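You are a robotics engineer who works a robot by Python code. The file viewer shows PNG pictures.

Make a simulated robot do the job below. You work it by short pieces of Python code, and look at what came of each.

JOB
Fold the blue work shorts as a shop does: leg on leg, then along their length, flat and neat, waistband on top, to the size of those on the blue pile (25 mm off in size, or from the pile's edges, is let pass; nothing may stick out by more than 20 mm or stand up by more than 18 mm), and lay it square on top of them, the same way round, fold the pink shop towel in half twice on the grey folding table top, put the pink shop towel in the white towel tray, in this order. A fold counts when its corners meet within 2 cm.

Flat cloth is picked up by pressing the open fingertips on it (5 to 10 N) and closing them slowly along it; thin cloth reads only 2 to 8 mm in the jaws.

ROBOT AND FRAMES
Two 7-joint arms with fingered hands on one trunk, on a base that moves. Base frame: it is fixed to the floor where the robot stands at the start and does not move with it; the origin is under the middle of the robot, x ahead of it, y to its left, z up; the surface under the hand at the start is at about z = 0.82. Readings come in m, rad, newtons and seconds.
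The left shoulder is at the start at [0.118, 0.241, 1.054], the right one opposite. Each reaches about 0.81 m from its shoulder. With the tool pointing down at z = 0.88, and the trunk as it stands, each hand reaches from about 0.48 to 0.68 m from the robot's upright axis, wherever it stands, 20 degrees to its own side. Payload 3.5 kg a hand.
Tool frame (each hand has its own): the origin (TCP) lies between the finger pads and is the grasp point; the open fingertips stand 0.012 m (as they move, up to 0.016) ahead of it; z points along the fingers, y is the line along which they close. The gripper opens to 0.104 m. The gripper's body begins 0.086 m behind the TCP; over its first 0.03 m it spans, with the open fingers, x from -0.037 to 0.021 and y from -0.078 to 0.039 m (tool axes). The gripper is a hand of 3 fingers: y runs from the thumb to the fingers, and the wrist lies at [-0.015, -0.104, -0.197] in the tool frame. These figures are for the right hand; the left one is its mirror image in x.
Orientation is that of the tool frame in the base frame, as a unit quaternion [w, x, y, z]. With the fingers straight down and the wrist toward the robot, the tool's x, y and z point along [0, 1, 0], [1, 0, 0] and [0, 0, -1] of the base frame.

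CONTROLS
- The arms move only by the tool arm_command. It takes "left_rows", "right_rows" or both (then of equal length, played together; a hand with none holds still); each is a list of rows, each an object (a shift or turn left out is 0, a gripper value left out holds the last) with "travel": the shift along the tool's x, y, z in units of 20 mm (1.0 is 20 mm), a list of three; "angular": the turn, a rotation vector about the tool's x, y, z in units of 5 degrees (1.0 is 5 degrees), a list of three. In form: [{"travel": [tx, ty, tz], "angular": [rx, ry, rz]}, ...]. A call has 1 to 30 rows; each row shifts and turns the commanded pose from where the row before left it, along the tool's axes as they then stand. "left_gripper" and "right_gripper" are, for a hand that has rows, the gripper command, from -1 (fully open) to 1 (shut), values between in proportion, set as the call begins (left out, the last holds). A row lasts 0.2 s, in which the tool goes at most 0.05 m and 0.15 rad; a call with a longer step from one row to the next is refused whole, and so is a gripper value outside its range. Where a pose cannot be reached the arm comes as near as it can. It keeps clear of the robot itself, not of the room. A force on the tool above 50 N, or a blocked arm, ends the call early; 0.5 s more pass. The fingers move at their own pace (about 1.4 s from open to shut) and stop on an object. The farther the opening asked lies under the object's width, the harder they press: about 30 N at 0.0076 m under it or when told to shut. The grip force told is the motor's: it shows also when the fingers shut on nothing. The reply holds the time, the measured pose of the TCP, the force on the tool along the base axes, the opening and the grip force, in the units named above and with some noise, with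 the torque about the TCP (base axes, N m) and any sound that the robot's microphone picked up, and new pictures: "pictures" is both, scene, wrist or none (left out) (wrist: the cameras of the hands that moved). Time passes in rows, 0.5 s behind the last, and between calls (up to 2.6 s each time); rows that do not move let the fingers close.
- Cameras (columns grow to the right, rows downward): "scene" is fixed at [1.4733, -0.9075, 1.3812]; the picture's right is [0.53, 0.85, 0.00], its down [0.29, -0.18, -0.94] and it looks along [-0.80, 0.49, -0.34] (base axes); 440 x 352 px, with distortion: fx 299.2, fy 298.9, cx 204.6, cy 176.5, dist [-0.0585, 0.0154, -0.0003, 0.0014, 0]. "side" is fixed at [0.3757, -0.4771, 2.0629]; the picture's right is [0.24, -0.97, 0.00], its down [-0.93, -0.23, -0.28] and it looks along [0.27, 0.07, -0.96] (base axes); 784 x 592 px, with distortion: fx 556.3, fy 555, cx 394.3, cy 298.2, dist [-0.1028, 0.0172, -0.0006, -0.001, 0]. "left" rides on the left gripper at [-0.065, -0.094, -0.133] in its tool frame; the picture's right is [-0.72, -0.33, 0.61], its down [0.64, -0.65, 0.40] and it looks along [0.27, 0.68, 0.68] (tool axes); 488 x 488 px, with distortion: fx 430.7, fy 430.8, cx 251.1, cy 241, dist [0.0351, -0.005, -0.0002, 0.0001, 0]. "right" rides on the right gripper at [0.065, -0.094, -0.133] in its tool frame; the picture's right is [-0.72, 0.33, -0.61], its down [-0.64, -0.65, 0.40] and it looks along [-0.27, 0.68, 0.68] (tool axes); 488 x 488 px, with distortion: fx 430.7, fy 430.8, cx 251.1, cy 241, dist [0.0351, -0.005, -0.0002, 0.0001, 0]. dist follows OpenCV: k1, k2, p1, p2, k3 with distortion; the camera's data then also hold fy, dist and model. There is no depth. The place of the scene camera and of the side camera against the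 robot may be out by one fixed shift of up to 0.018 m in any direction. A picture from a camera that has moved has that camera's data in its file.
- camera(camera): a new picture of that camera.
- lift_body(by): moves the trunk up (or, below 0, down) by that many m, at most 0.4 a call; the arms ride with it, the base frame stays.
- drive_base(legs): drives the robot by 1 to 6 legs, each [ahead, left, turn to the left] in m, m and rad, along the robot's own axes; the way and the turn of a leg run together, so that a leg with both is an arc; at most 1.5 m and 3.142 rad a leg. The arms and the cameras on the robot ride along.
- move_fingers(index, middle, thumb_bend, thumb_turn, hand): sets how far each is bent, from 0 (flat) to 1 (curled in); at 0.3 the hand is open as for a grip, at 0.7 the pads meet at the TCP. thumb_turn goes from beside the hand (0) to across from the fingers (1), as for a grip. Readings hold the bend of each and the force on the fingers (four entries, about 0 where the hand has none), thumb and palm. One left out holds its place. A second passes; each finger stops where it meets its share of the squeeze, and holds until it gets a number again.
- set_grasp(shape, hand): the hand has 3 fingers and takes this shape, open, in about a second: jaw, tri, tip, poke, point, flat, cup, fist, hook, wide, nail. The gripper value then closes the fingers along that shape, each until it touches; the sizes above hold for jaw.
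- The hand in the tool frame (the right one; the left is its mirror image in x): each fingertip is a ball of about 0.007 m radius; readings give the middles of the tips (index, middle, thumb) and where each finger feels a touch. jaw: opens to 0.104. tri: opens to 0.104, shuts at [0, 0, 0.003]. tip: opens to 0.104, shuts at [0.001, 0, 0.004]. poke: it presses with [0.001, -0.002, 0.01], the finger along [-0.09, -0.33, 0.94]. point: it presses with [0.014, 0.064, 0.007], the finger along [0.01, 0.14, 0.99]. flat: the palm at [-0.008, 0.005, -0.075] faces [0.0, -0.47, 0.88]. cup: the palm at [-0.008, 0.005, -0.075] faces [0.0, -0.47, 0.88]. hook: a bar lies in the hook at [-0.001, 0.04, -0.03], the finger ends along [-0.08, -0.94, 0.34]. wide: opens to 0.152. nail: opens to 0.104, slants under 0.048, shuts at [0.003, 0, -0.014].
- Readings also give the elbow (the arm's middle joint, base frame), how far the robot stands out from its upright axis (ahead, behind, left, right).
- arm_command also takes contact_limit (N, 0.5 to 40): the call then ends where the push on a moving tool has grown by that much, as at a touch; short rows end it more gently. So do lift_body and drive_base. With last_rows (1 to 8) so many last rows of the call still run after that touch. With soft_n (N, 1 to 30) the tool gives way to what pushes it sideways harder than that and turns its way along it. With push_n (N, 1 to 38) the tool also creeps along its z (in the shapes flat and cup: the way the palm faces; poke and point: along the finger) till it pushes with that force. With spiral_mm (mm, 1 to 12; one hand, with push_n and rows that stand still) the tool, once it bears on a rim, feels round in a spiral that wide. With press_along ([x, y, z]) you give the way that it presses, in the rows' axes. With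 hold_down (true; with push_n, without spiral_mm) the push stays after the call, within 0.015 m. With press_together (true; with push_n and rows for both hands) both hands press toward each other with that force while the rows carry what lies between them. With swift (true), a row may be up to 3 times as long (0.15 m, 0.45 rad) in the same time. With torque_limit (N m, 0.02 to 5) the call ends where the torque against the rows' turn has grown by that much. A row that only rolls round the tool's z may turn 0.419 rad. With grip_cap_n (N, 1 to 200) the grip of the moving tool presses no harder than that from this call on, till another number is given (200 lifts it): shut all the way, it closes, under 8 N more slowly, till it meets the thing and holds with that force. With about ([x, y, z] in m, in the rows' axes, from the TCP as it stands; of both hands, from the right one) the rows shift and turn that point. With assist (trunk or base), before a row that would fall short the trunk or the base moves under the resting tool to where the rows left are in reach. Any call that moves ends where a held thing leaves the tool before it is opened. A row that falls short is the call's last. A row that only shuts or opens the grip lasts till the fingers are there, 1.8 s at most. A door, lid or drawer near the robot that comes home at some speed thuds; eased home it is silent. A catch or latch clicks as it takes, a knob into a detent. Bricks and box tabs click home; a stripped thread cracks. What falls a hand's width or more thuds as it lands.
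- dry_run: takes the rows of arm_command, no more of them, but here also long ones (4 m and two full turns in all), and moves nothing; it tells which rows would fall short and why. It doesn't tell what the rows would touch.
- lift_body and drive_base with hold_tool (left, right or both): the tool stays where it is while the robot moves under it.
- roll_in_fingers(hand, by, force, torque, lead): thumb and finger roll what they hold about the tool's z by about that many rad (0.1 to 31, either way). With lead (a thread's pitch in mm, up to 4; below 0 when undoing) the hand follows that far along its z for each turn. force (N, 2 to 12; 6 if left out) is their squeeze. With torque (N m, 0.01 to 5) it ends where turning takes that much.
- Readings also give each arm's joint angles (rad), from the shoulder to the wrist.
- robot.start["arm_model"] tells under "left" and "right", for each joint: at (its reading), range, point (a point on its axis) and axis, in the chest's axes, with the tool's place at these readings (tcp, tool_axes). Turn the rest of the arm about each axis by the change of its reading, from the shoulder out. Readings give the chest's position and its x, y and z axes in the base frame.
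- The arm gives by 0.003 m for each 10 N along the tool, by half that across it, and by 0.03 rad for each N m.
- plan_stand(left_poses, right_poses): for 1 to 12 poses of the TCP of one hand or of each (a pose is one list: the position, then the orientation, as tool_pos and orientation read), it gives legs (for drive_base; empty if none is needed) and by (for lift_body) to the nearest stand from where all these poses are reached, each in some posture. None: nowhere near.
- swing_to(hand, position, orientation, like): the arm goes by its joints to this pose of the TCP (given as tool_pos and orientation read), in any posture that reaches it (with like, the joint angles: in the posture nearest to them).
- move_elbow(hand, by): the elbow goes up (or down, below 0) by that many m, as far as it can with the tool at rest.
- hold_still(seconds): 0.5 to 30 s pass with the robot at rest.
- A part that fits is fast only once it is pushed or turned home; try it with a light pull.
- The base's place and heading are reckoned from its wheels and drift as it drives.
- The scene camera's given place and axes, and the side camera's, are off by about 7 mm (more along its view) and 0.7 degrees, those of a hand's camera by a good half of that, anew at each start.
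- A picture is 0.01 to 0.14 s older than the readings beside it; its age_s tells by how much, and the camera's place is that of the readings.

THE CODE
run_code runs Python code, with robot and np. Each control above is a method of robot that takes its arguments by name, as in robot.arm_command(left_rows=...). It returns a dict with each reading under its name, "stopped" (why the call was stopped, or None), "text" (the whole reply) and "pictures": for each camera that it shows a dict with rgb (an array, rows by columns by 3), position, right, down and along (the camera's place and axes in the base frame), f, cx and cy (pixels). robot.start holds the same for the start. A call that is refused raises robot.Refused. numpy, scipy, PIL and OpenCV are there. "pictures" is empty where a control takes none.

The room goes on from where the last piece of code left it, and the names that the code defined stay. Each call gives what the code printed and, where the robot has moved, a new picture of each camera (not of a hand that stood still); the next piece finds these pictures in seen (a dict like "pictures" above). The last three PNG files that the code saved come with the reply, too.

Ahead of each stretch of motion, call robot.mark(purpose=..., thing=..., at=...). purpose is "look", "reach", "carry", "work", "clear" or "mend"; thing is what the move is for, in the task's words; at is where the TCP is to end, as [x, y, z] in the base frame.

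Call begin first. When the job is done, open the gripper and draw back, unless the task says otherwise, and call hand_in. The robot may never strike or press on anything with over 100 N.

Request:
begin()

```text
The code runs in /workdir/runs/start0.
clock: 0.0
left_tool_pos: [0.5203, -0.0036, 1.251]
left_orientation: [0.0, 0.708, 0.706, 0.001]
left_ft_force: [0.2, -0.2, 0.0]
left_torque: [-0.01, 0.01, 0.02]
left_opening: 0.1035
left_grip_force: 0.0
left_shape: jaw
left_bend: [0.3, 0.3, 0.3, 0.97]
left_finger forces: [0.0, 0.0, 0.0, 0.1, 0.0, 0.0]
left_fingertips: [[-0.0064, 0.0579, 0.0029], [0.0112, 0.0585, 0.0041], [-0.0006, -0.0587, 0.002]]
left_joint angles: [2.529, -0.066, -1.031, 0.911, 1.25, -2.011, 0.915]
left_elbow: [0.34, 0.1956, 1.2536]
right_tool_pos: [0.343, -0.4213, 1.1031]
right_orientation: [0.0, 0.707, 0.707, 0.0]
right_ft_force: [-0.2, -1.1, -0.5]
right_torque: [0.01, 0.02, -0.03]
right_opening: 0.1037
right_grip_force: 0.1
right_shape: jaw
right_bend: [0.3, 0.3, 0.3, 0.97]
right_finger forces: [0.0, 0.1, 0.0, 0.0, 0.0, 0.0]
right_fingertips: [[0.006, 0.0582, 0.0037], [-0.0111, 0.059, 0.0046], [0.0003, -0.0589, 0.002]]
right_joint angles: [0.325, 1.522, 1.082, 2.108, 1.796, -2.004, 0.548]
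right_elbow: [0.1302, -0.5418, 1.0651]
trunk travel left (down, up): [-0.153, 0.601]
robot x, y, heading: [0.0019, -0.0031, 0.006]
stands out: [0.597, 0.24, 0.301, 0.606]
chest position: [0.0997, -0.0004, 1.06]
chest axes: [[0.9617, 0.0, -0.274], [0.0, 1.0, 0.0], [0.274, 0.0, 0.9617]]
at 0 s; pictures: scene, right, left, side
```

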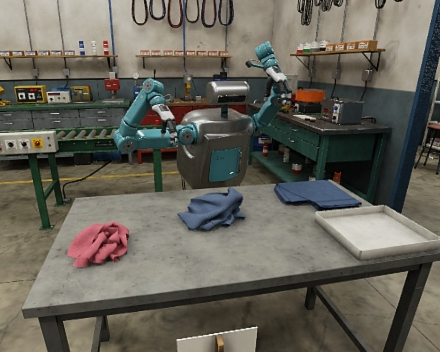

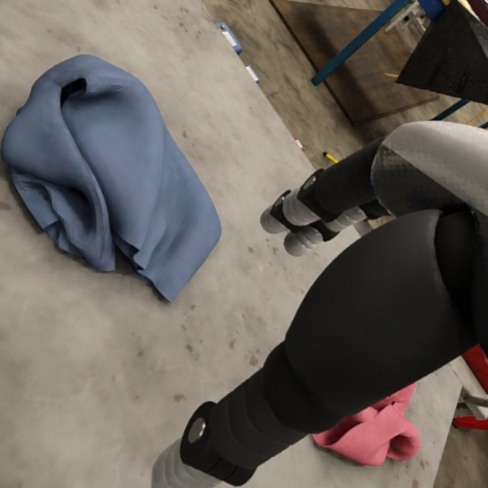

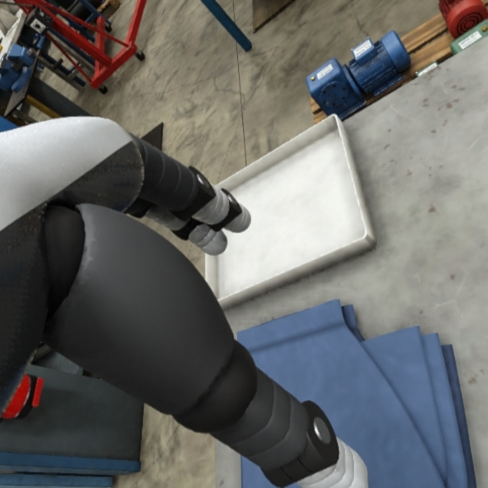

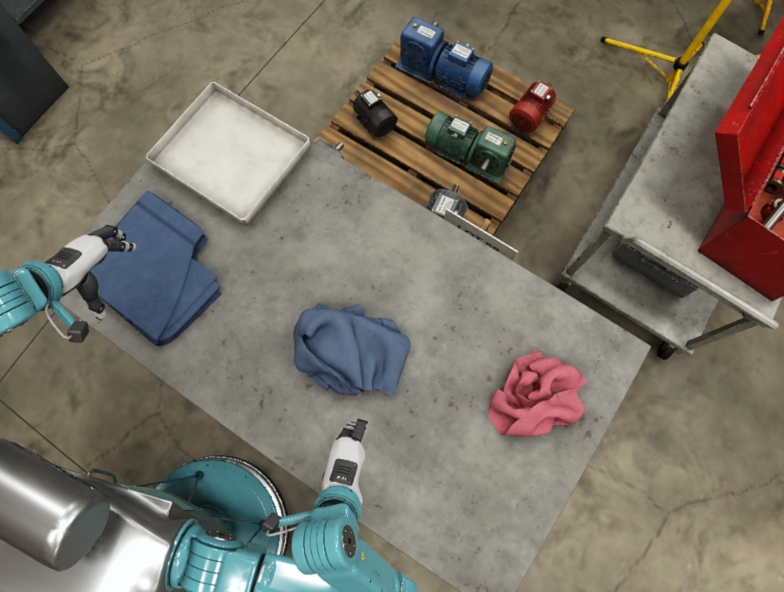

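```python
import numpy as np, cv2, os
from PIL import Image
print(os.getcwd())
print(robot.start.keys())
P=robot.start['pictures']
for k,v in P.items():
    print(k,{a:(b if a!='rgb' else b.shape) for a,b in v.items()})
print(robot.start['arm_model'])
print([m for m in dir(robot) if not m.startswith('_')])
im=P['side']['rgb']
Image.fromarray(im).resize((784*2,592*2),Image.LANCZOS).save('a.png')
Image.fromarray(P['scene']['rgb']).resize((440*3,352*3),Image.LANCZOS).save('b.png')
```

```text
/workdir/runs/start0
dict_keys(['stopped', 'text', 'clock', 'left_tool_pos', 'left_orientation', 'left_ft_force', 'left_torque', 'left_opening', 'left_grip_force', 'left_shape', 'left_bend', 'left_finger forces', 'left_fingertips', 'left_joint angles', 'left_elbow', 'right_tool_pos', 'right_orientation', 'right_ft_force', 'right_torque', 'right_opening', 'right_grip_force', 'right_shape', 'right_bend', 'right_finger forces', 'right_fingertips', 'right_joint angles', 'right_elbow', 'trunk travel left (down, up)', 'robot x, y, heading', 'stands out', 'chest position', 'chest axes', 'pictures', 'arm_model'])
scene {'position': array([ 1.4733, -0.9075,  1.3812]), 'right': array([0.5266, 0.8501, 0.    ]), 'down': array([ 0.2921, -0.181 , -0.9391]), 'along': array([-0.7984,  0.4945, -0.3436]), 'f': 299.2, 'cx': 204.6, 'cy': 176.5, 'fy': 298.9, 'dist': array([-0.0585,  0.0154, -0.0003,  0.0014,  0.    ]), 'model': 'radial', 'age_s': 0.069, 'rgb': (352, 440, 3)}
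right {'position': array([ 0.2501, -0.357 ,  1.2364]), 'right': array([ 0.3269, -0.7197,  0.6126]), 'down': array([-0.6528, -0.6407, -0.4043]), 'along': array([ 0.6834, -0.2677, -0.6792]), 'f': 430.7, 'cx': 251.1, 'cy': 241.0, 'fy': 430.8, 'dist': array([ 0.0351, -0.005 , -0.0002,  0.0001,  0.    ]), 'model': 'radial', 'age_s': 0.028, 'rgb': (488, 488, 3)}
left {'position': array([ 0.4269, -0.0708,  1.3854]), 'right': array([-0.3258, -0.7189, -0.6139]), 'down': array([-0.6529,  0.6407, -0.4039]), 'along': array([ 0.6838,  0.2693, -0.6782]), 'f': 430.7, 'cx': 251.1, 'cy': 241.0, 'fy': 430.8, 'dist': array([ 0.0351, -0.005 , -0.0002,  0.0001,  0.    ]), 'model': 'radial', 'age_s': 0.026, 'rgb': (488, 488, 3)}
side {'position': array([ 0.3757, -0.4771,  2.0629]), 'right': array([ 0.2421, -0.9703,  0.    ]), 'down': array([-0.932 , -0.2325, -0.2782]), 'along': array([ 0.2699,  0.0673, -0.9605]), 'f': 556.3, 'cx': 394.3, 'cy': 298.2, 'fy': 555.0, 'dist': array([-0.1028,  0.0172, -0.0006, -0.001 ,  0.    ]), 'model': 'radial', 'age_s': 0.098, 'rgb': (592, 784, 3)}
{'left': {'at': [2.52951, -0.06545, -1.03201, 0.91124, 1.25035, -2.0101, 0.91438], 'range': [[-1.15192, 2.96706], [-0.40143, 2.56563], [-2.56563, 2.56563], [0.03491, 2.51327], [-2.86234, 2.86234], [-2.00713, 2.00713], [-3.00197, 3.00197]], 'point': [[0.02, 0.1735, 0.0], [0.02, 0.2405, 0.0], [0.0719, 0.2346, 0.0739], [0.1799, 0.1962, 0.2535], [0.2004, 0.1459, 0.3297], [0.1993, 0.0102, 0.4617], [0.2431, 0.0102, 0.4285]], 'axis': [[0.0, -1.0, 0.0], [-0.8184, 0.0, 0.5746], [-0.5734, 0.0654, -0.8167], [0.6832, -0.5119, -0.5207], [0.006, 0.717, -0.6971], [-0.4779, -0.6103, -0.6318], [-0.7976, 0.0, 0.6033]], 'slides': [False, False, False, False, False, False, False], 'tcp': [0.3537, -0.0049, 0.3006], 'tool_axes': [[0.0, 1.0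, 0.0], [0.9618, 0.0, 0.2739], [0.2739, 0.0, -0.9618]]}, 'right': {'at': [0.32498, 1.52245, 1.08176, 2.10783, 1.79682, -2.00294, 0.54891], 'range': [[-1.15192, 2.96706], [-0.40143, 2.56563], [-2.56563, 2.56563], [0.03491, 2.51327], [-2.86234, 2.86234], [-2.00713, 2.00713], [-3.00197, 3.00197]], 'point': [[0.02, -0.1735, 0.0], [0.02, -0.2405, 0.0], [0.0214, -0.3309, -0.0041], [0.0294, -0.543, 0.0145], [0.044, -0.526, 0.1054], [0.0691, -0.4362, 0.2701], [0.113, -0.4362, 0.237]], 'axis': [[0.0, -1.0, 0.0], [-0.9477, 0.0, -0.3192], [0.0154, -0.9988, -0.0458], [-0.9864, -0.0227, 0.1629], [0.1328, 0.4744, 0.8702], [0.3155, -0.8526, 0.4166], [0.7975, 0.0004, -0.6033]], 'slides': [False, False, False, False, False, False, False], 'tcp': [0.2236, -0.4211, 0.109], 'tool_axes': [[-0.0009, 1.0, -0.0007], [0.9618, 0.0011, 0.2739], [0.2739, -0.0004, -0.9618]]}}
['Refused', 'start']
at 0 s; pictures: a.png, b.png
```

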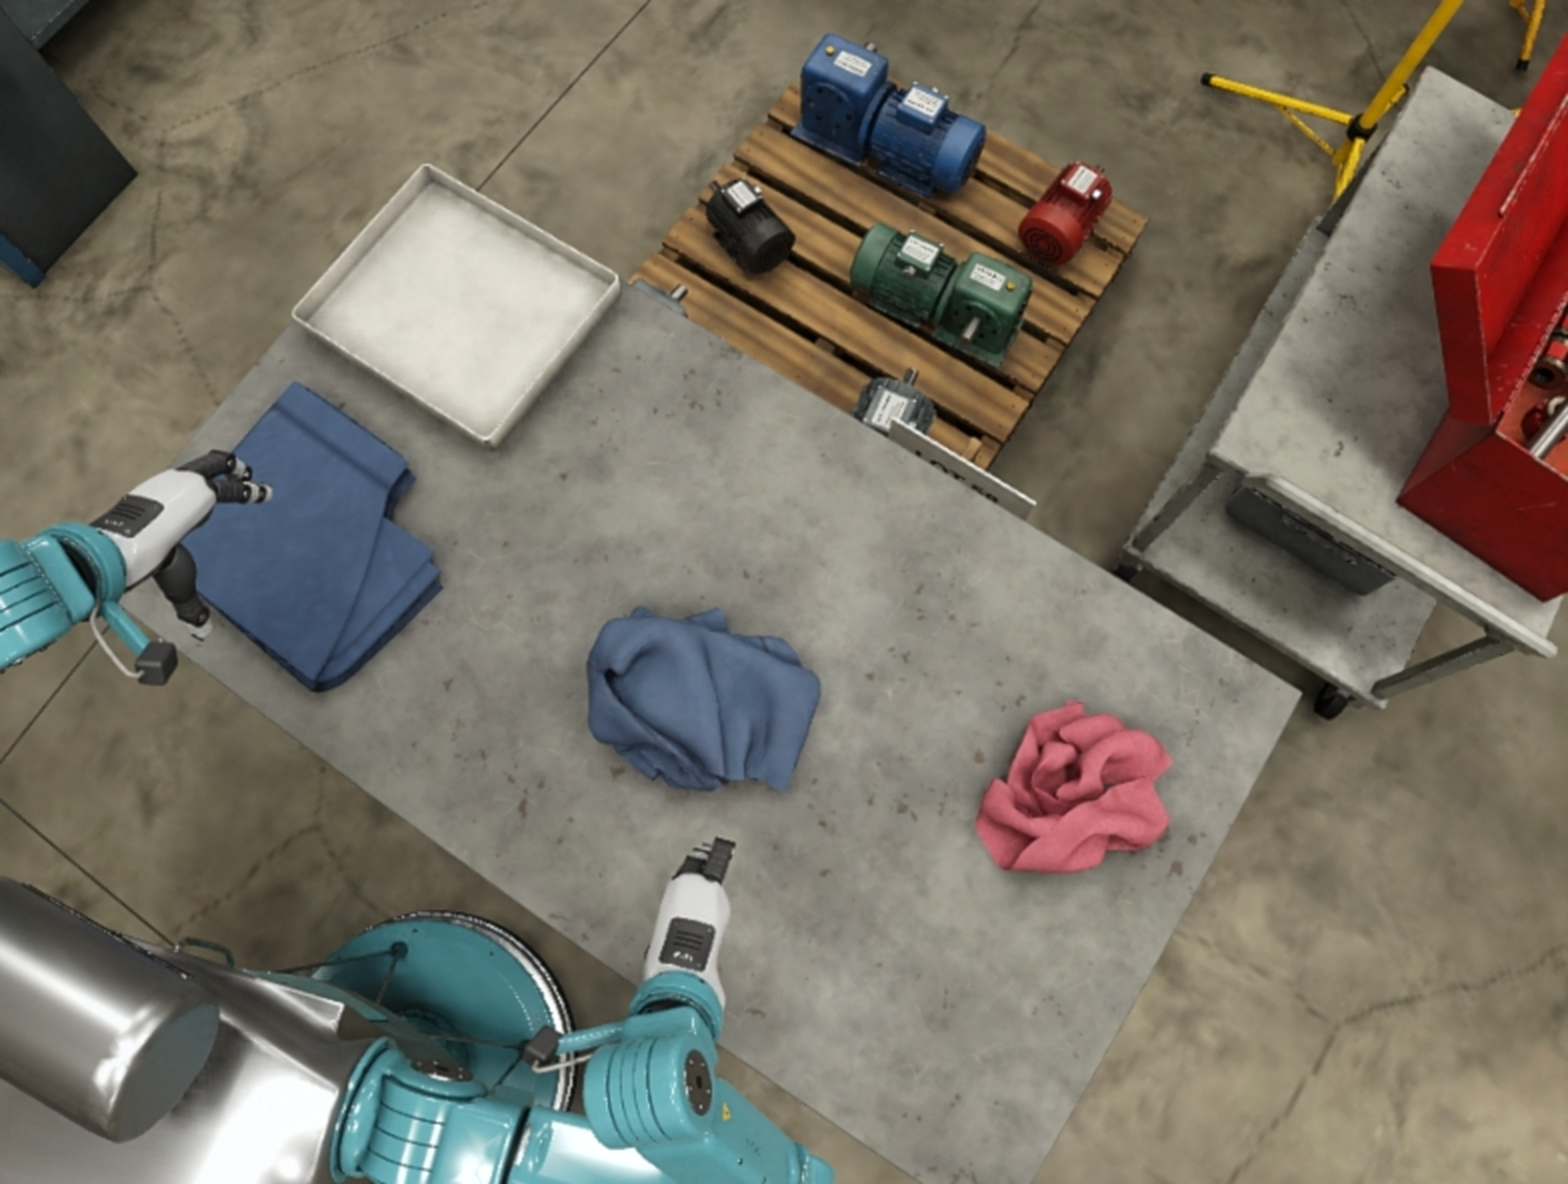

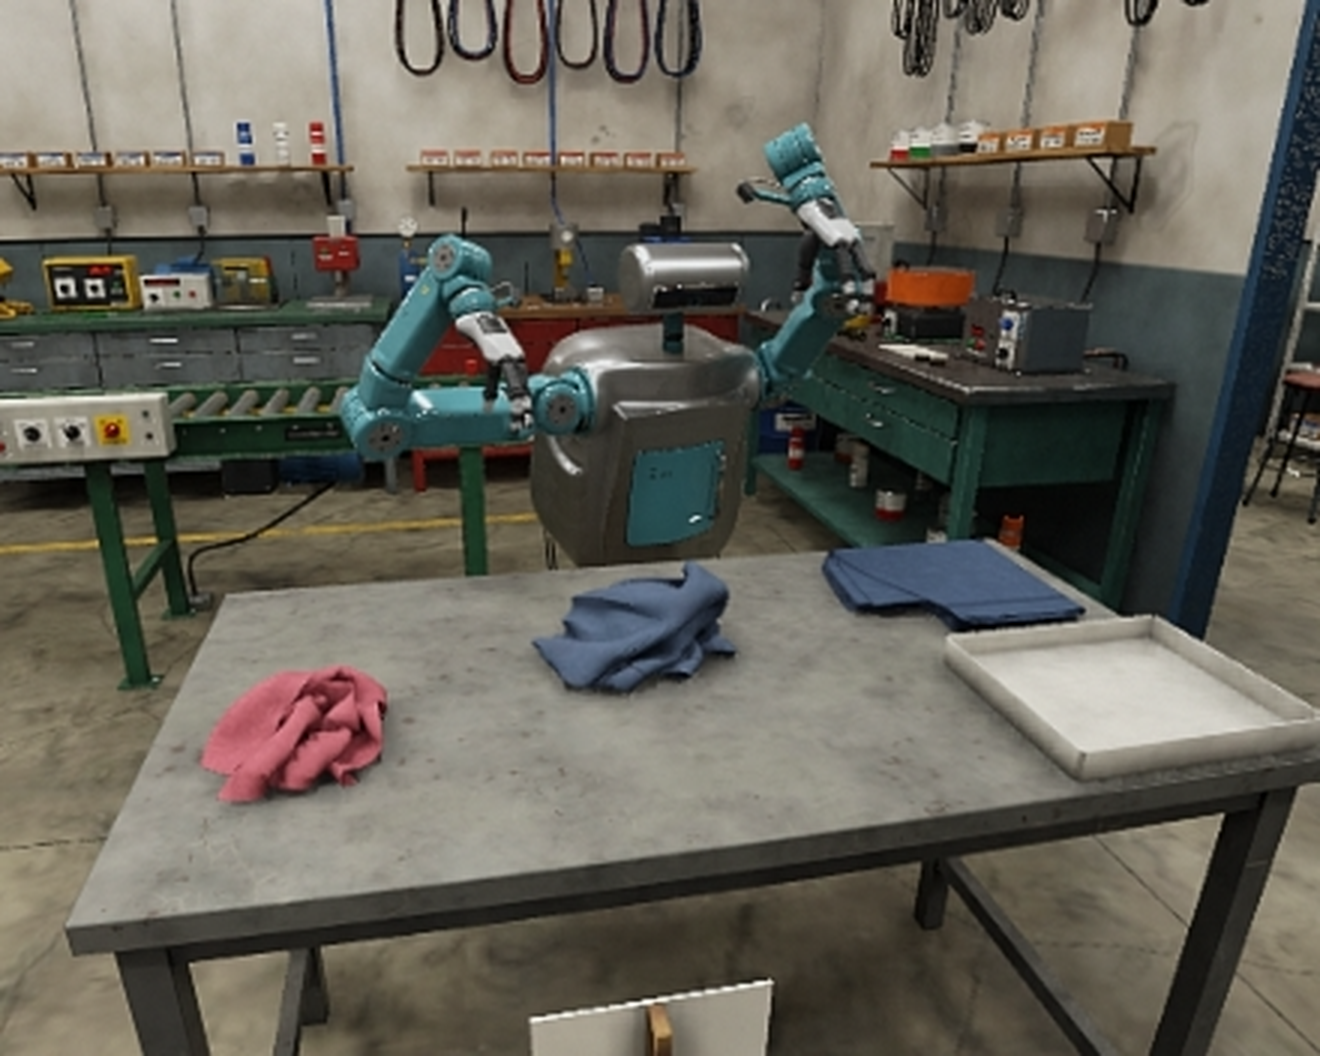

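```python
from scipy.spatial.transform import Rotation as Rot
def K_(c): return np.array([[c['f'],0,c['cx']],[0,c['fy'],c['cy']],[0,0,1.]])
def Rc(c): return np.array([c['right'],c['down'],c['along']])
def proj(c,X):
    X=np.atleast_2d(np.array(X,float))
    Y=(X-c['position'])@Rc(c).T
    x=Y[:,0]/Y[:,2];y=Y[:,1]/Y[:,2]
    k1,k2,p1,p2,k3=c['dist'];r2=x*x+y*y
    d=1+k1*r2+k2*r2*r2+k3*r2**3
    xd=x*d+2*p1*x*y+p2*(r2+2*x*x); yd=y*d+p1*(r2+2*y*y)+2*p2*x*y
    o=np.stack([c['f']*xd+c['cx'],c['fy']*yd+c['cy']],1)
    o[(Y[:,2]<=0.01)|(r2>2.0)]=-1e4
    return o
def ray(c,uv):
    uv=np.atleast_2d(np.array(uv,float))
    n=cv2.undistortPointsIter(uv.reshape(-1,1,2),K_(c),np.array(c['dist'],float),None,None,(3,50,1e-9)).reshape(-1,2)
    d=np.c_[n,np.ones(len(n))]@Rc(c)
    return d/np.linalg.norm(d,axis=1,keepdims=True)
def unp(c,uv,z=0.82):
    d=ray(c,uv);t=(z-c['position'][2])/d[:,2]
    return c['position']+d*t[:,None]
def tri(cs,uvs):
    A=np.zeros((3,3));b=np.zeros(3);L=[]
    for c,uv in zip(cs,uvs):
        d=ray(c,uv)[0];M=np.eye(3)-np.outer(d,d);A+=M;b+=M@c['position'];L.append((M,c['position']))
    X=np.linalg.solve(A,b)
    return X,[round(float(np.linalg.norm(M@(X-p))),4) for M,p in L]
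np.set_printoptions(precision=4,suppress=True,linewidth=160)
s=P['side'];sc=P['scene']
print('table corners side',unp(s,[[650,346],[516,591],[460,591],[88,315],[130,182],[314,141],[278,461]]))
print('table corners scene',unp(sc,np.array([[68,928],[226,595],[1000,538],[1290,760]])/3))
print(tri([s,sc],[[650.5,346],[22.3,309]]))
print('tray corner',tri([s,sc],[[308.5,140],[360.5,251.5]]),tri([s,sc],[[246,219],[315,212]]),tri([s,sc],[[147,157],[384,205.5]]))
for h in ['left','right']:
    p=np.array(robot.start[h+'_tool_pos']);q=robot.start[h+'_orientation'];R=Rot.from_quat([q[1],q[2],q[3],q[0]]).as_matrix()
    T=np.array(robot.start[h+'_fingertips'])@R.T+p
    print(h,proj(s,T)*2,proj(sc,T)*3)
```

```text
table corners side [[ 0.7562 -0.9948  0.82  ]
 [ 0.1692 -0.7901  0.82  ]
 [ 0.1429 -0.676   0.82  ]
 [ 0.5081  0.3059  0.82  ]
 [ 0.8616  0.3378  0.82  ]
 [ 1.0828 -0.0889  0.82  ]
 [ 0.306  -0.2345  0.82  ]]
table corners scene [[ 0.7523 -0.9968  0.82  ]
 [ 0.1049 -0.7593  0.82  ]
 [ 0.5709  0.4639  0.82  ]
 [ 1.1776  0.1397  0.82  ]]
(array([ 0.7555, -0.9959,  0.8232]), [0.0012, 0.0012])
tray corner (array([ 1.0662, -0.0838,  0.8471]), [0.0009, 0.0009]) (array([ 0.8206, -0.0024,  0.8569]), [0.0011, 0.0011]) (array([0.9272, 0.3038, 0.8491]), [0.0011, 0.0011])
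left [[281.7009 507.9019]
 [262.866  502.8467]
 [220.8682 643.24  ]] [[829.9215 308.1665]
 [839.6004 308.3987]
 [775.5707 299.6704]]
right [[ 725.0469  867.0571]
 [ 744.8558  871.1615]
 [ 695.4632 1007.8268]] [[504.3767 426.532 ]
 [492.9435 428.9349]
 [465.9024 409.6772]]
at 0 s; pictures: none, as the robot has not moved
```

```python
TH=np.radians(-20.2)
U=np.array([np.cos(TH),np.sin(TH),0]);V=np.array([-np.sin(TH),np.cos(TH),0]);Z=np.array([0,0,1.])
RT=np.stack([U,V,Z],1)  # table->base
def T2B(p): return np.array(p,float)@RT.T
def B2T(p): return np.array(p,float)@RT
def ortho(c,u0,u1,v0,v1,z=0.82,res=0.001,grid=0.05,name=None,gain=1.0):
    us=np.arange(u1,u0,-res);vs=np.arange(v1,v0,-res)
    VV,UU=np.meshgrid(vs,us)
    X=T2B(np.stack([UU.ravel(),VV.ravel(),np.full(UU.size,z)],1))
    m=proj(c,X).astype(np.float32).reshape(len(us),len(vs),2)
    im=cv2.remap(c['rgb'],m[...,0],m[...,1],cv2.INTER_CUBIC)
    if gain!=1: im=np.clip(im.astype(float)*gain,0,255).astype(np.uint8)
    im=np.ascontiguousarray(im)
    if grid:
        ov=im.copy()
        for u in np.arange(np.ceil(u0/grid)*grid,u1,grid):
            r=int(round((u1-u)/res));cv2.line(ov,(0,r),(im.shape[1],r),(255,255,0),1)
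        for v in np.arange(np.ceil(v0/grid)*grid,v1,grid):
            cc=int(round((v1-v)/res));cv2.line(ov,(cc,0),(cc,im.shape[0]),(255,255,0),1)
        im=cv2.addWeighted(ov,0.25,im,0.75,0)
        for u in np.arange(np.ceil(u0/grid)*grid,u1,grid):
            r=int(round((u1-u)/res));cv2.putText(im,'%.2f'%u,(2,r-2),0,0.4,(255,255,0),1)
        for v in np.arange(np.ceil(v0/grid)*grid,v1,grid):
            cc=int(round((v1-v)/res));cv2.putText(im,'%.2f'%v,(cc+2,12),0,0.4,(255,255,0),1)
    if name: Image.fromarray(im).save(name)
    return im
ortho(s,0.3,1.12,-0.72,0.72,name='a.png')
ortho(s,0.33,0.8,0.2,0.7,z=0.84,res=0.0005,name='b.png',gain=1.5)
ortho(P['left'],0.33,0.8,0.2,0.7,z=0.84,res=0.0005,name='c.png',gain=1.2);
```

```text
at 0 s; pictures: a.png, b.png, c.png
```

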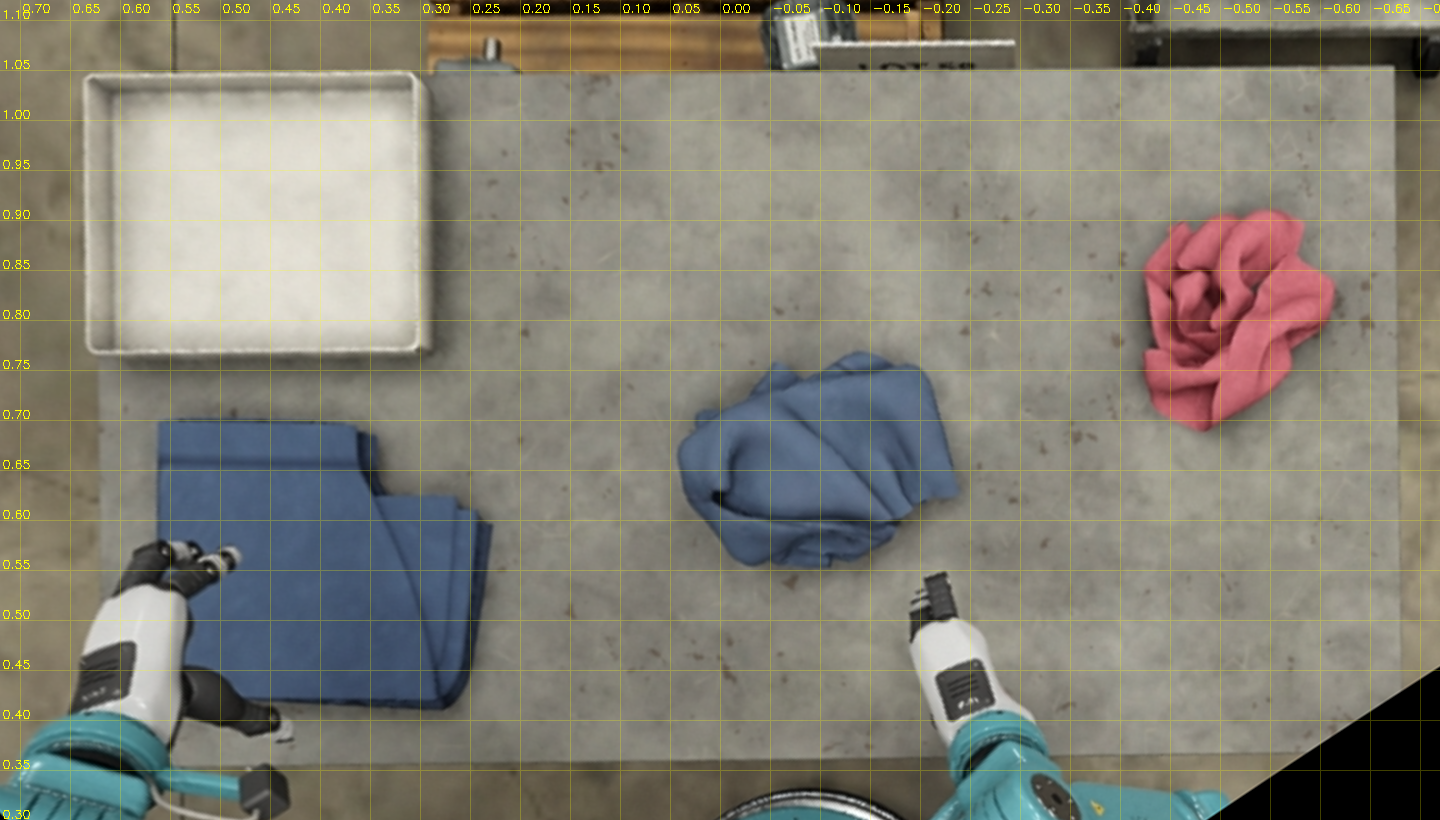

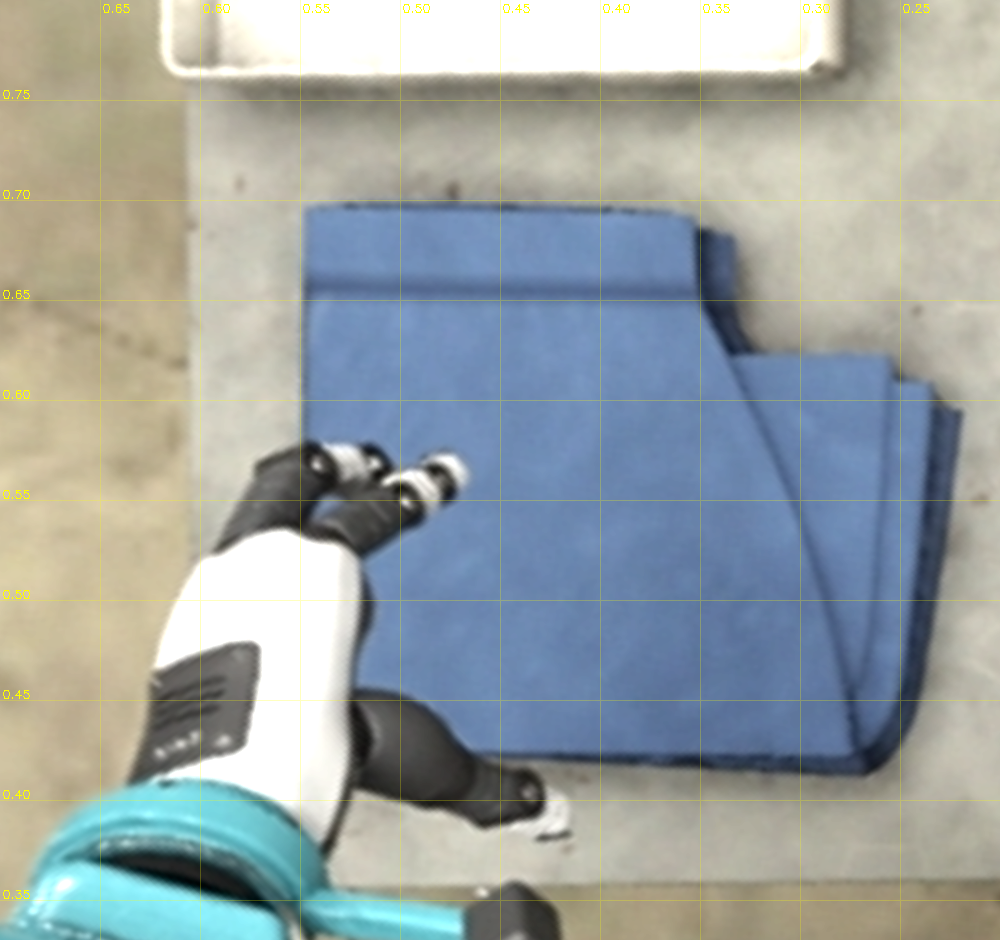

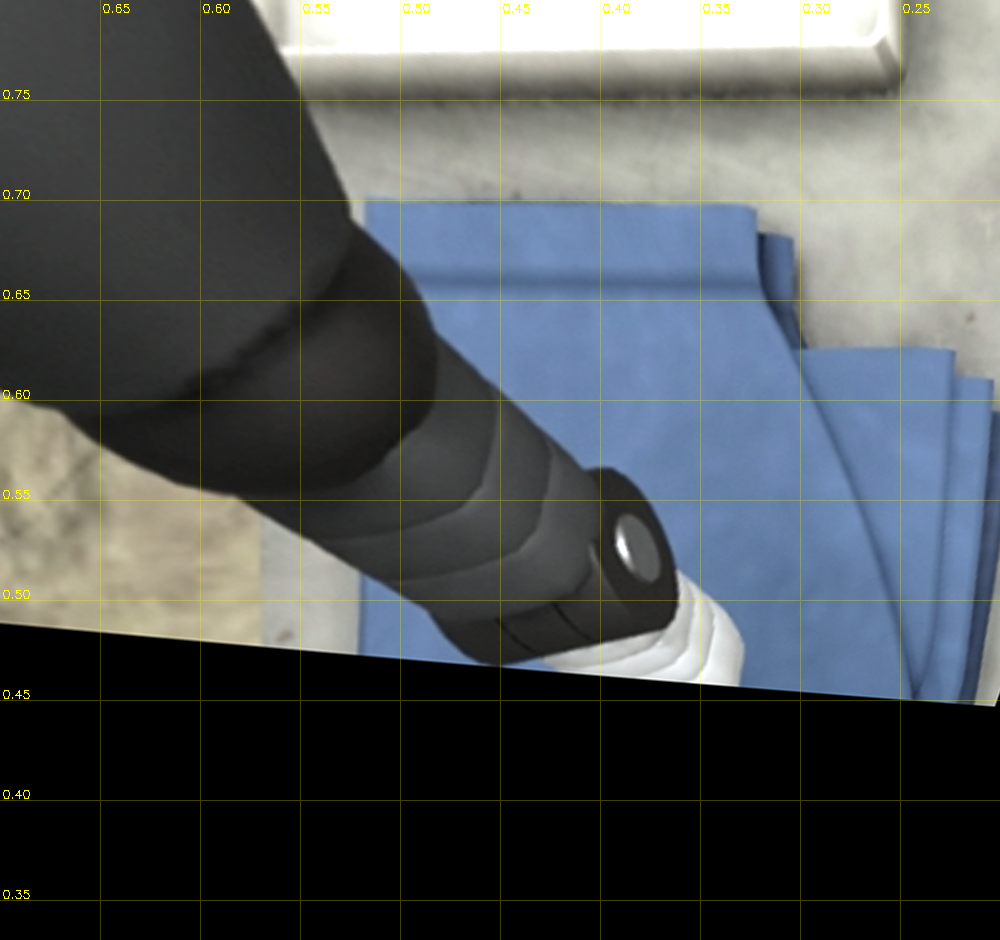

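```python
import time
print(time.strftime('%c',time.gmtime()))
def snap(name,n=3):
    cs=[robot.camera(camera=name)['pictures'][name] for i in range(n)]
    c=dict(cs[-1]);c['rgb']=np.mean([x['rgb'].astype(float) for x in cs],0).round().astype(np.uint8)
    c['position']=np.mean([x['position'] for x in cs],0)
    return c
def crop(c,x0,y0,x1,y1,k=4,name=None,gamma=1.0,ticks=20):
    im=c['rgb'][y0:y1,x0:x1]
    im=(255*(im/255.)**gamma).astype(np.uint8)
    im=np.ascontiguousarray(np.array(Image.fromarray(im).resize(((x1-x0)*k,(y1-y0)*k),Image.BICUBIC)))
    if ticks:
        for x in range((x0//ticks+1)*ticks,x1,ticks):
            X=int((x-x0+.5)*k);cv2.line(im,(X,0),(X,8),(255,255,0),1);cv2.putText(im,str(x),(X-12,20),0,0.4,(255,255,0),1)
        for y in range((y0//ticks+1)*ticks,y1,ticks):
            Y=int((y-y0+.5)*k);cv2.line(im,(0,Y),(8,Y),(255,255,0),1);cv2.putText(im,str(y),(10,Y+4),0,0.4,(255,255,0),1)
    if name: Image.fromarray(im).save(name)
    return im
S0={k:snap(k,4) for k in ['side','scene','left','right']}
crop(S0['right'],0,40,240,320,4,'a.png',0.75)
crop(S0['side'],280,290,425,410,8,'b.png',0.75)
crop(S0['scene'],165,175,260,240,12,'c.png',0.7)
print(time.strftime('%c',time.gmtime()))
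```

```text
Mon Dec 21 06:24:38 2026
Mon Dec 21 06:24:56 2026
at 0 s; pictures: a.png, b.png, c.png
```

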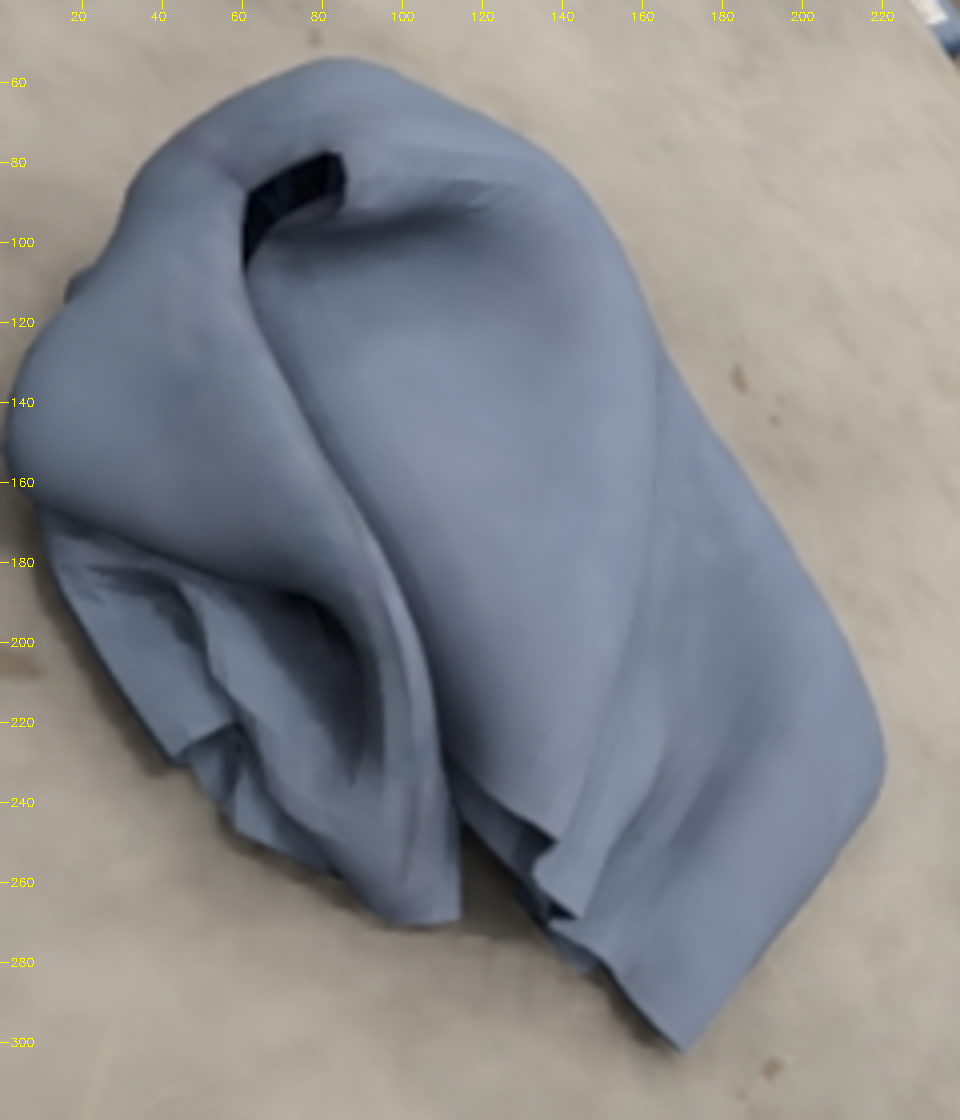

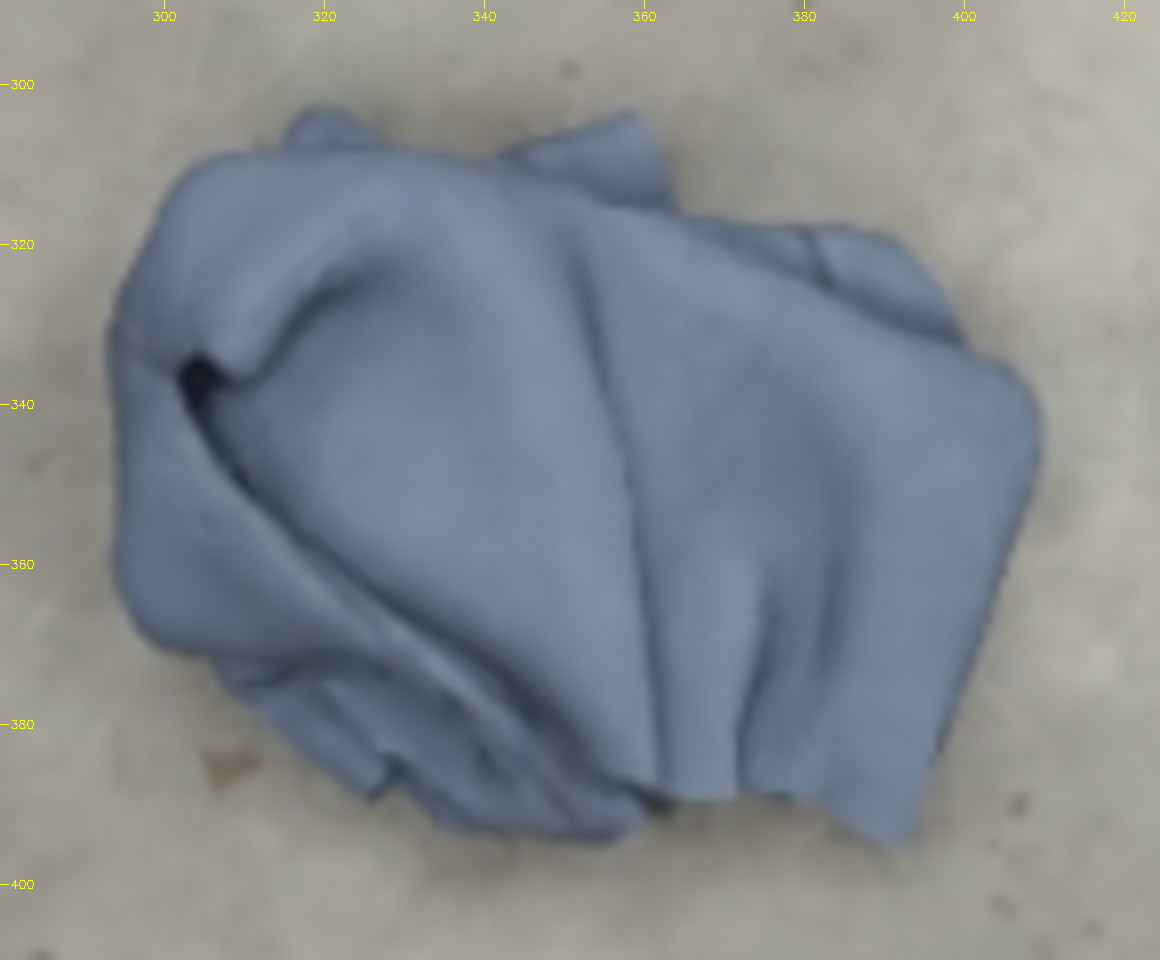

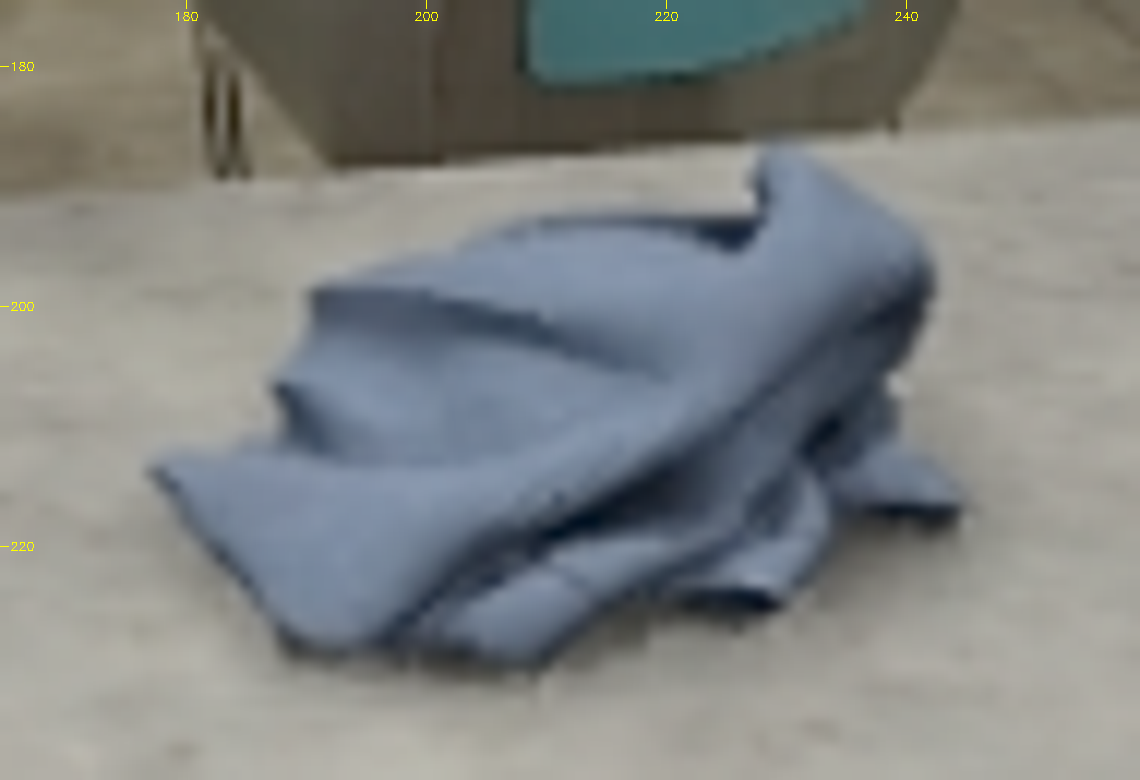

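```python
def hp(im,s1=1.5,s2=12):
    g=cv2.cvtColor(im,cv2.COLOR_RGB2GRAY).astype(np.float32)
    return cv2.GaussianBlur(g,(0,0),s1)-cv2.GaussianBlur(g,(0,0),s2)
a=ortho(S0['side'],0.33,1.1,-0.7,0.65,grid=0)
b=ortho(S0['right'],0.33,1.1,-0.7,0.65,grid=0)
c=ortho(S0['left'],0.33,1.1,-0.7,0.65,grid=0)
d=ortho(S0['scene'],0.33,1.1,-0.7,0.65,grid=0)
Image.fromarray(b).save('a.png');Image.fromarray(c).save('b.png');Image.fromarray(d).save('c.png')
def match(a,b,w=50,sr=45,step=50):
    A=hp(a);B=hp(b);out=[]
    def tab(im):
        f=im.astype(float);mx=f.max(2);mn=f.min(2)
        return ((mx-mn)<0.2*mx)&(mx>90)&(mx<215)&(f[...,0]>=f[...,2]-6)
    ma=tab(a);mb=tab(b)
    for r in range(w+sr,a.shape[0]-w-sr,step):
        for cc in range(w+sr,a.shape[1]-w-sr,step):
            if mb[r-w:r+w,cc-w:cc+w].mean()<0.99: continue
            m=cv2.matchTemplate(A[r-w-sr:r+w+sr,cc-w-sr:cc+w+sr],B[r-w:r+w,cc-w:cc+w],cv2.TM_CCOEFF_NORMED)
            _,mx,_,l=cv2.minMaxLoc(m)
            if mx>0.55: out.append((r,cc,l[1]-sr,l[0]-sr,round(mx,2)))
    return out
for n,x in [('right',b),('left',c),('scene',d)]:
    print(n,match(a,x,w=35))
```

```text
right [(80, 580, 11, -19, 0.75), (80, 630, 13, 19, 0.58), (80, 680, 12, -20, 0.77), (80, 730, 11, -20, 0.98), (80, 780, 12, -21, 0.92), (80, 830, 12, -21, 0.62), (130, 630, 11, -19, 0.97), (130, 680, 10, -20, 0.92), (130, 730, 11, -20, 0.97), (130, 780, 11, -21, 0.97), (180, 580, 10, -19, 0.98), (180, 630, 10, -19, 0.98), (180, 680, 10, -20, 0.94), (180, 730, 10, -20, 0.98), (180, 780, 10, -21, 0.97), (230, 580, 10, -19, 0.98), (230, 630, 10, -19, 0.98), (230, 680, 10, -20, 0.98), (230, 730, 9, -21, 0.98), (230, 780, 9, -21, 0.97), (230, 830, 9, -21, 0.7), (280, 580, 9, -19, 0.56), (330, 930, 8, -22, 0.96), (330, 980, 7, -23, 0.79), (380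, 980, 7, -23, 0.96), (430, 980, 6, -23, 0.97), (530, 930, 4, -18, 0.55), (580, 880, 22, 45, 0.73)]
left [(130, 430, 4, -31, 0.99), (130, 480, 4, -31, 0.99), (130, 530, 4, -31, 0.99), (180, 430, 4, -31, 0.99), (180, 480, 4, -31, 0.98), (180, 530, 4, -31, 0.99), (230, 430, 4, -32, 0.99), (230, 480, 4, -31, 0.98), (280, 430, 4, -32, 0.98), (280, 480, 3, -31, 0.99), (330, 430, 4, -32, 0.93), (330, 480, 3, -31, 0.99), (380, 380, 5, -30, 0.84), (380, 430, 3, -31, 0.95), (380, 480, 3, -31, 0.79), (430, 380, 4, -30, 0.87), (430, 430, 2, -31, 0.95)]
scene [(80, 430, 10, -6, 0.63), (80, 480, 9, -6, 0.72), (80, 530, 5, -6, 0.58), (80, 580, 6, -5, 0.81), (130, 430, 8, -6, 0.9), (130, 480, 6, -6, 0.92), (130, 530, 5, -5, 0.93), (130, 580, 5, -5, 0.94), (130, 630, 4, -5, 0.94), (130, 680, 2, -5, 0.93), (130, 730, 1, -4, 0.94), (130, 780, 1, -4, 0.92), (130, 830, 0, -4, 0.91), (130, 880, -2, -4, 0.94), (130, 930, -3, -4, 0.91), (130, 980, -3, -5, 0.81), (130, 1030, -5, -5, 0.85), (130, 1080, -6, -5, 0.95), (130, 1130, -6, -5, 0.93), (130, 1180, -7, -5, 0.92), (130, 1230, -9, -6, 0.96), (180, 80, 45, -36, 0.68), (180, 430, 8, -5, 0.92), (180, 480, 6, -4, 0.92), (180, 530, 5, -5, 0.93), (180, 580, 4, -4, 0.95), (180, 630, 3, -4, 0.91), (180, 680, 2, -3, 0.91), (180, 730, 1, -3, 0.92), (180, 780, 0, -3, 0.86), (180, 830, -1, -3, 0.9), (180, 880, -2, -3, 0.95), (180, 930, -3, -3, 0.95), (180, 980, -4, -3, 0.88), (180, 1030, -5, -3, 0.92), (230, 80, 32, -35, 0.7), (230, 130, 7, -4, 0.88), (230, 430, 7, -4, 0.9), (230, 480, 6, -4, 0.91), (230, 530, 5, -4, 0.89), (230, 580, 4, -3, 0.91), (230, 630, 3, -3, 0.93), (230, 680, 1, -2, 0.93), (230, 730, 0, -2, 0.94), (230, 780, 0, -2, 0.87), (230, 830, -1, -2, 0.8), (230, 880, -3, -3, 0.92), (230, 930, -3, -3, 0.95), (230, 980, -5, -3, 0.94), (230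, 1030, -6, -3, 0.94), (280, 80, -36, -35, 0.68), (280, 130, 7, -3, 0.6), (280, 430, 7, -2, 0.9), (280, 480, 6, -2, 0.94), (280, 530, 5, -3, 0.93), (280, 580, 3, -2, 0.93), (280, 630, 3, -2, 0.94), (280, 680, 2, -1, 0.91), (280, 730, 1, -2, 0.9), (280, 780, -1, -1, 0.78), (280, 830, -2, -1, 0.68), (280, 880, -3, -1, 0.86), (280, 930, -4, -2, 0.91), (280, 980, -5, -2, 0.87), (280, 1030, -7, -2, 0.81), (330, 80, 3, 10, 0.78), (330, 130, 3, -35, 0.89), (330, 180, -1, 27, 0.87), (330, 230, -1, -2, 0.88), (330, 280, -3, -36, 0.85), (330, 430, 7, -2, 0.9), (330, 480, 6, -2, 0.94), (330, 530, 4, -1, 0.93), (330, 580, 3, -1, 0.93), (330, 630, 2, -1, 0.89), (330, 930, -4, -1, 0.92), (330, 980, -5, -1, 0.88), (330, 1030, -7, -1, 0.85), (380, 380, 6, 0, 0.61), (380, 430, 7, -1, 0.92), (380, 480, 6, -1, 0.93), (380, 530, 4, -1, 0.91), (380, 580, 3, 0, 0.9), (380, 930, -5, 0, 0.82), (380, 980, -6, 0, 0.9), (380, 1030, -8, 0, 0.84), (430, 380, -16, -28, 0.58), (430, 430, 6, 0, 0.83), (430, 480, 6, 0, 0.9), (430, 530, 4, 0, 0.93), (430, 930, -4, 2, 0.7), (430, 980, -6, 1, 0.93), (430, 1030, -6, 1, 0.88), (480, 480, 5, 1, 0.85), (480, 530, 4, 1, 0.88), (480, 930, -6, 2, 0.84), (480, 980, -7, 2, 0.81), (480, 1030, -8, 1, 0.77), (530, 480, 4, 2, 0.77), (530, 530, 3, 2, 0.83), (530, 930, -6, 2, 0.9), (530, 980, -8, 2, 0.82), (530, 1030, -9, 3, 0.74), (530, 1080, -11, 1, 0.68), (530, 1130, -12, 1, 0.73), (530, 1180, -13, 1, 0.74), (530, 1230, -14, 1, 0.85), (580, 480, 3, 3, 0.85), (580, 980, -10, 3, 0.79), (580, 1030, -12, 2, 0.7), (580, 1080, -12, 3, 0.68), (580, 1130, -13, 3, 0.83), (580, 1180, -13, 2, 0.82), (580, 1230, -16, 1, 0.85), (630, 480, 5, 3, 0.81), (630, 980, -11, 3, 0.69), (630, 1080, -13, 4, 0.68), (630, 1130, -13, 3, 0.81), (630, 1180, -14, 3, 0.84), (630, 1230, -16, 3, 0.83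), (680, 430, 5, 5, 0.89), (680, 480, 5, 4, 0.77), (680, 530, 4, 4, 0.59), (680, 930, -40, -39, 0.57), (680, 1030, -12, 5, 0.64), (680, 1080, -13, 5, 0.64), (680, 1130, -15, 4, 0.65), (680, 1180, -16, 3, 0.75), (680, 1230, -17, 3, 0.81)]
at 0 s; pictures: a.png, b.png, c.png
```

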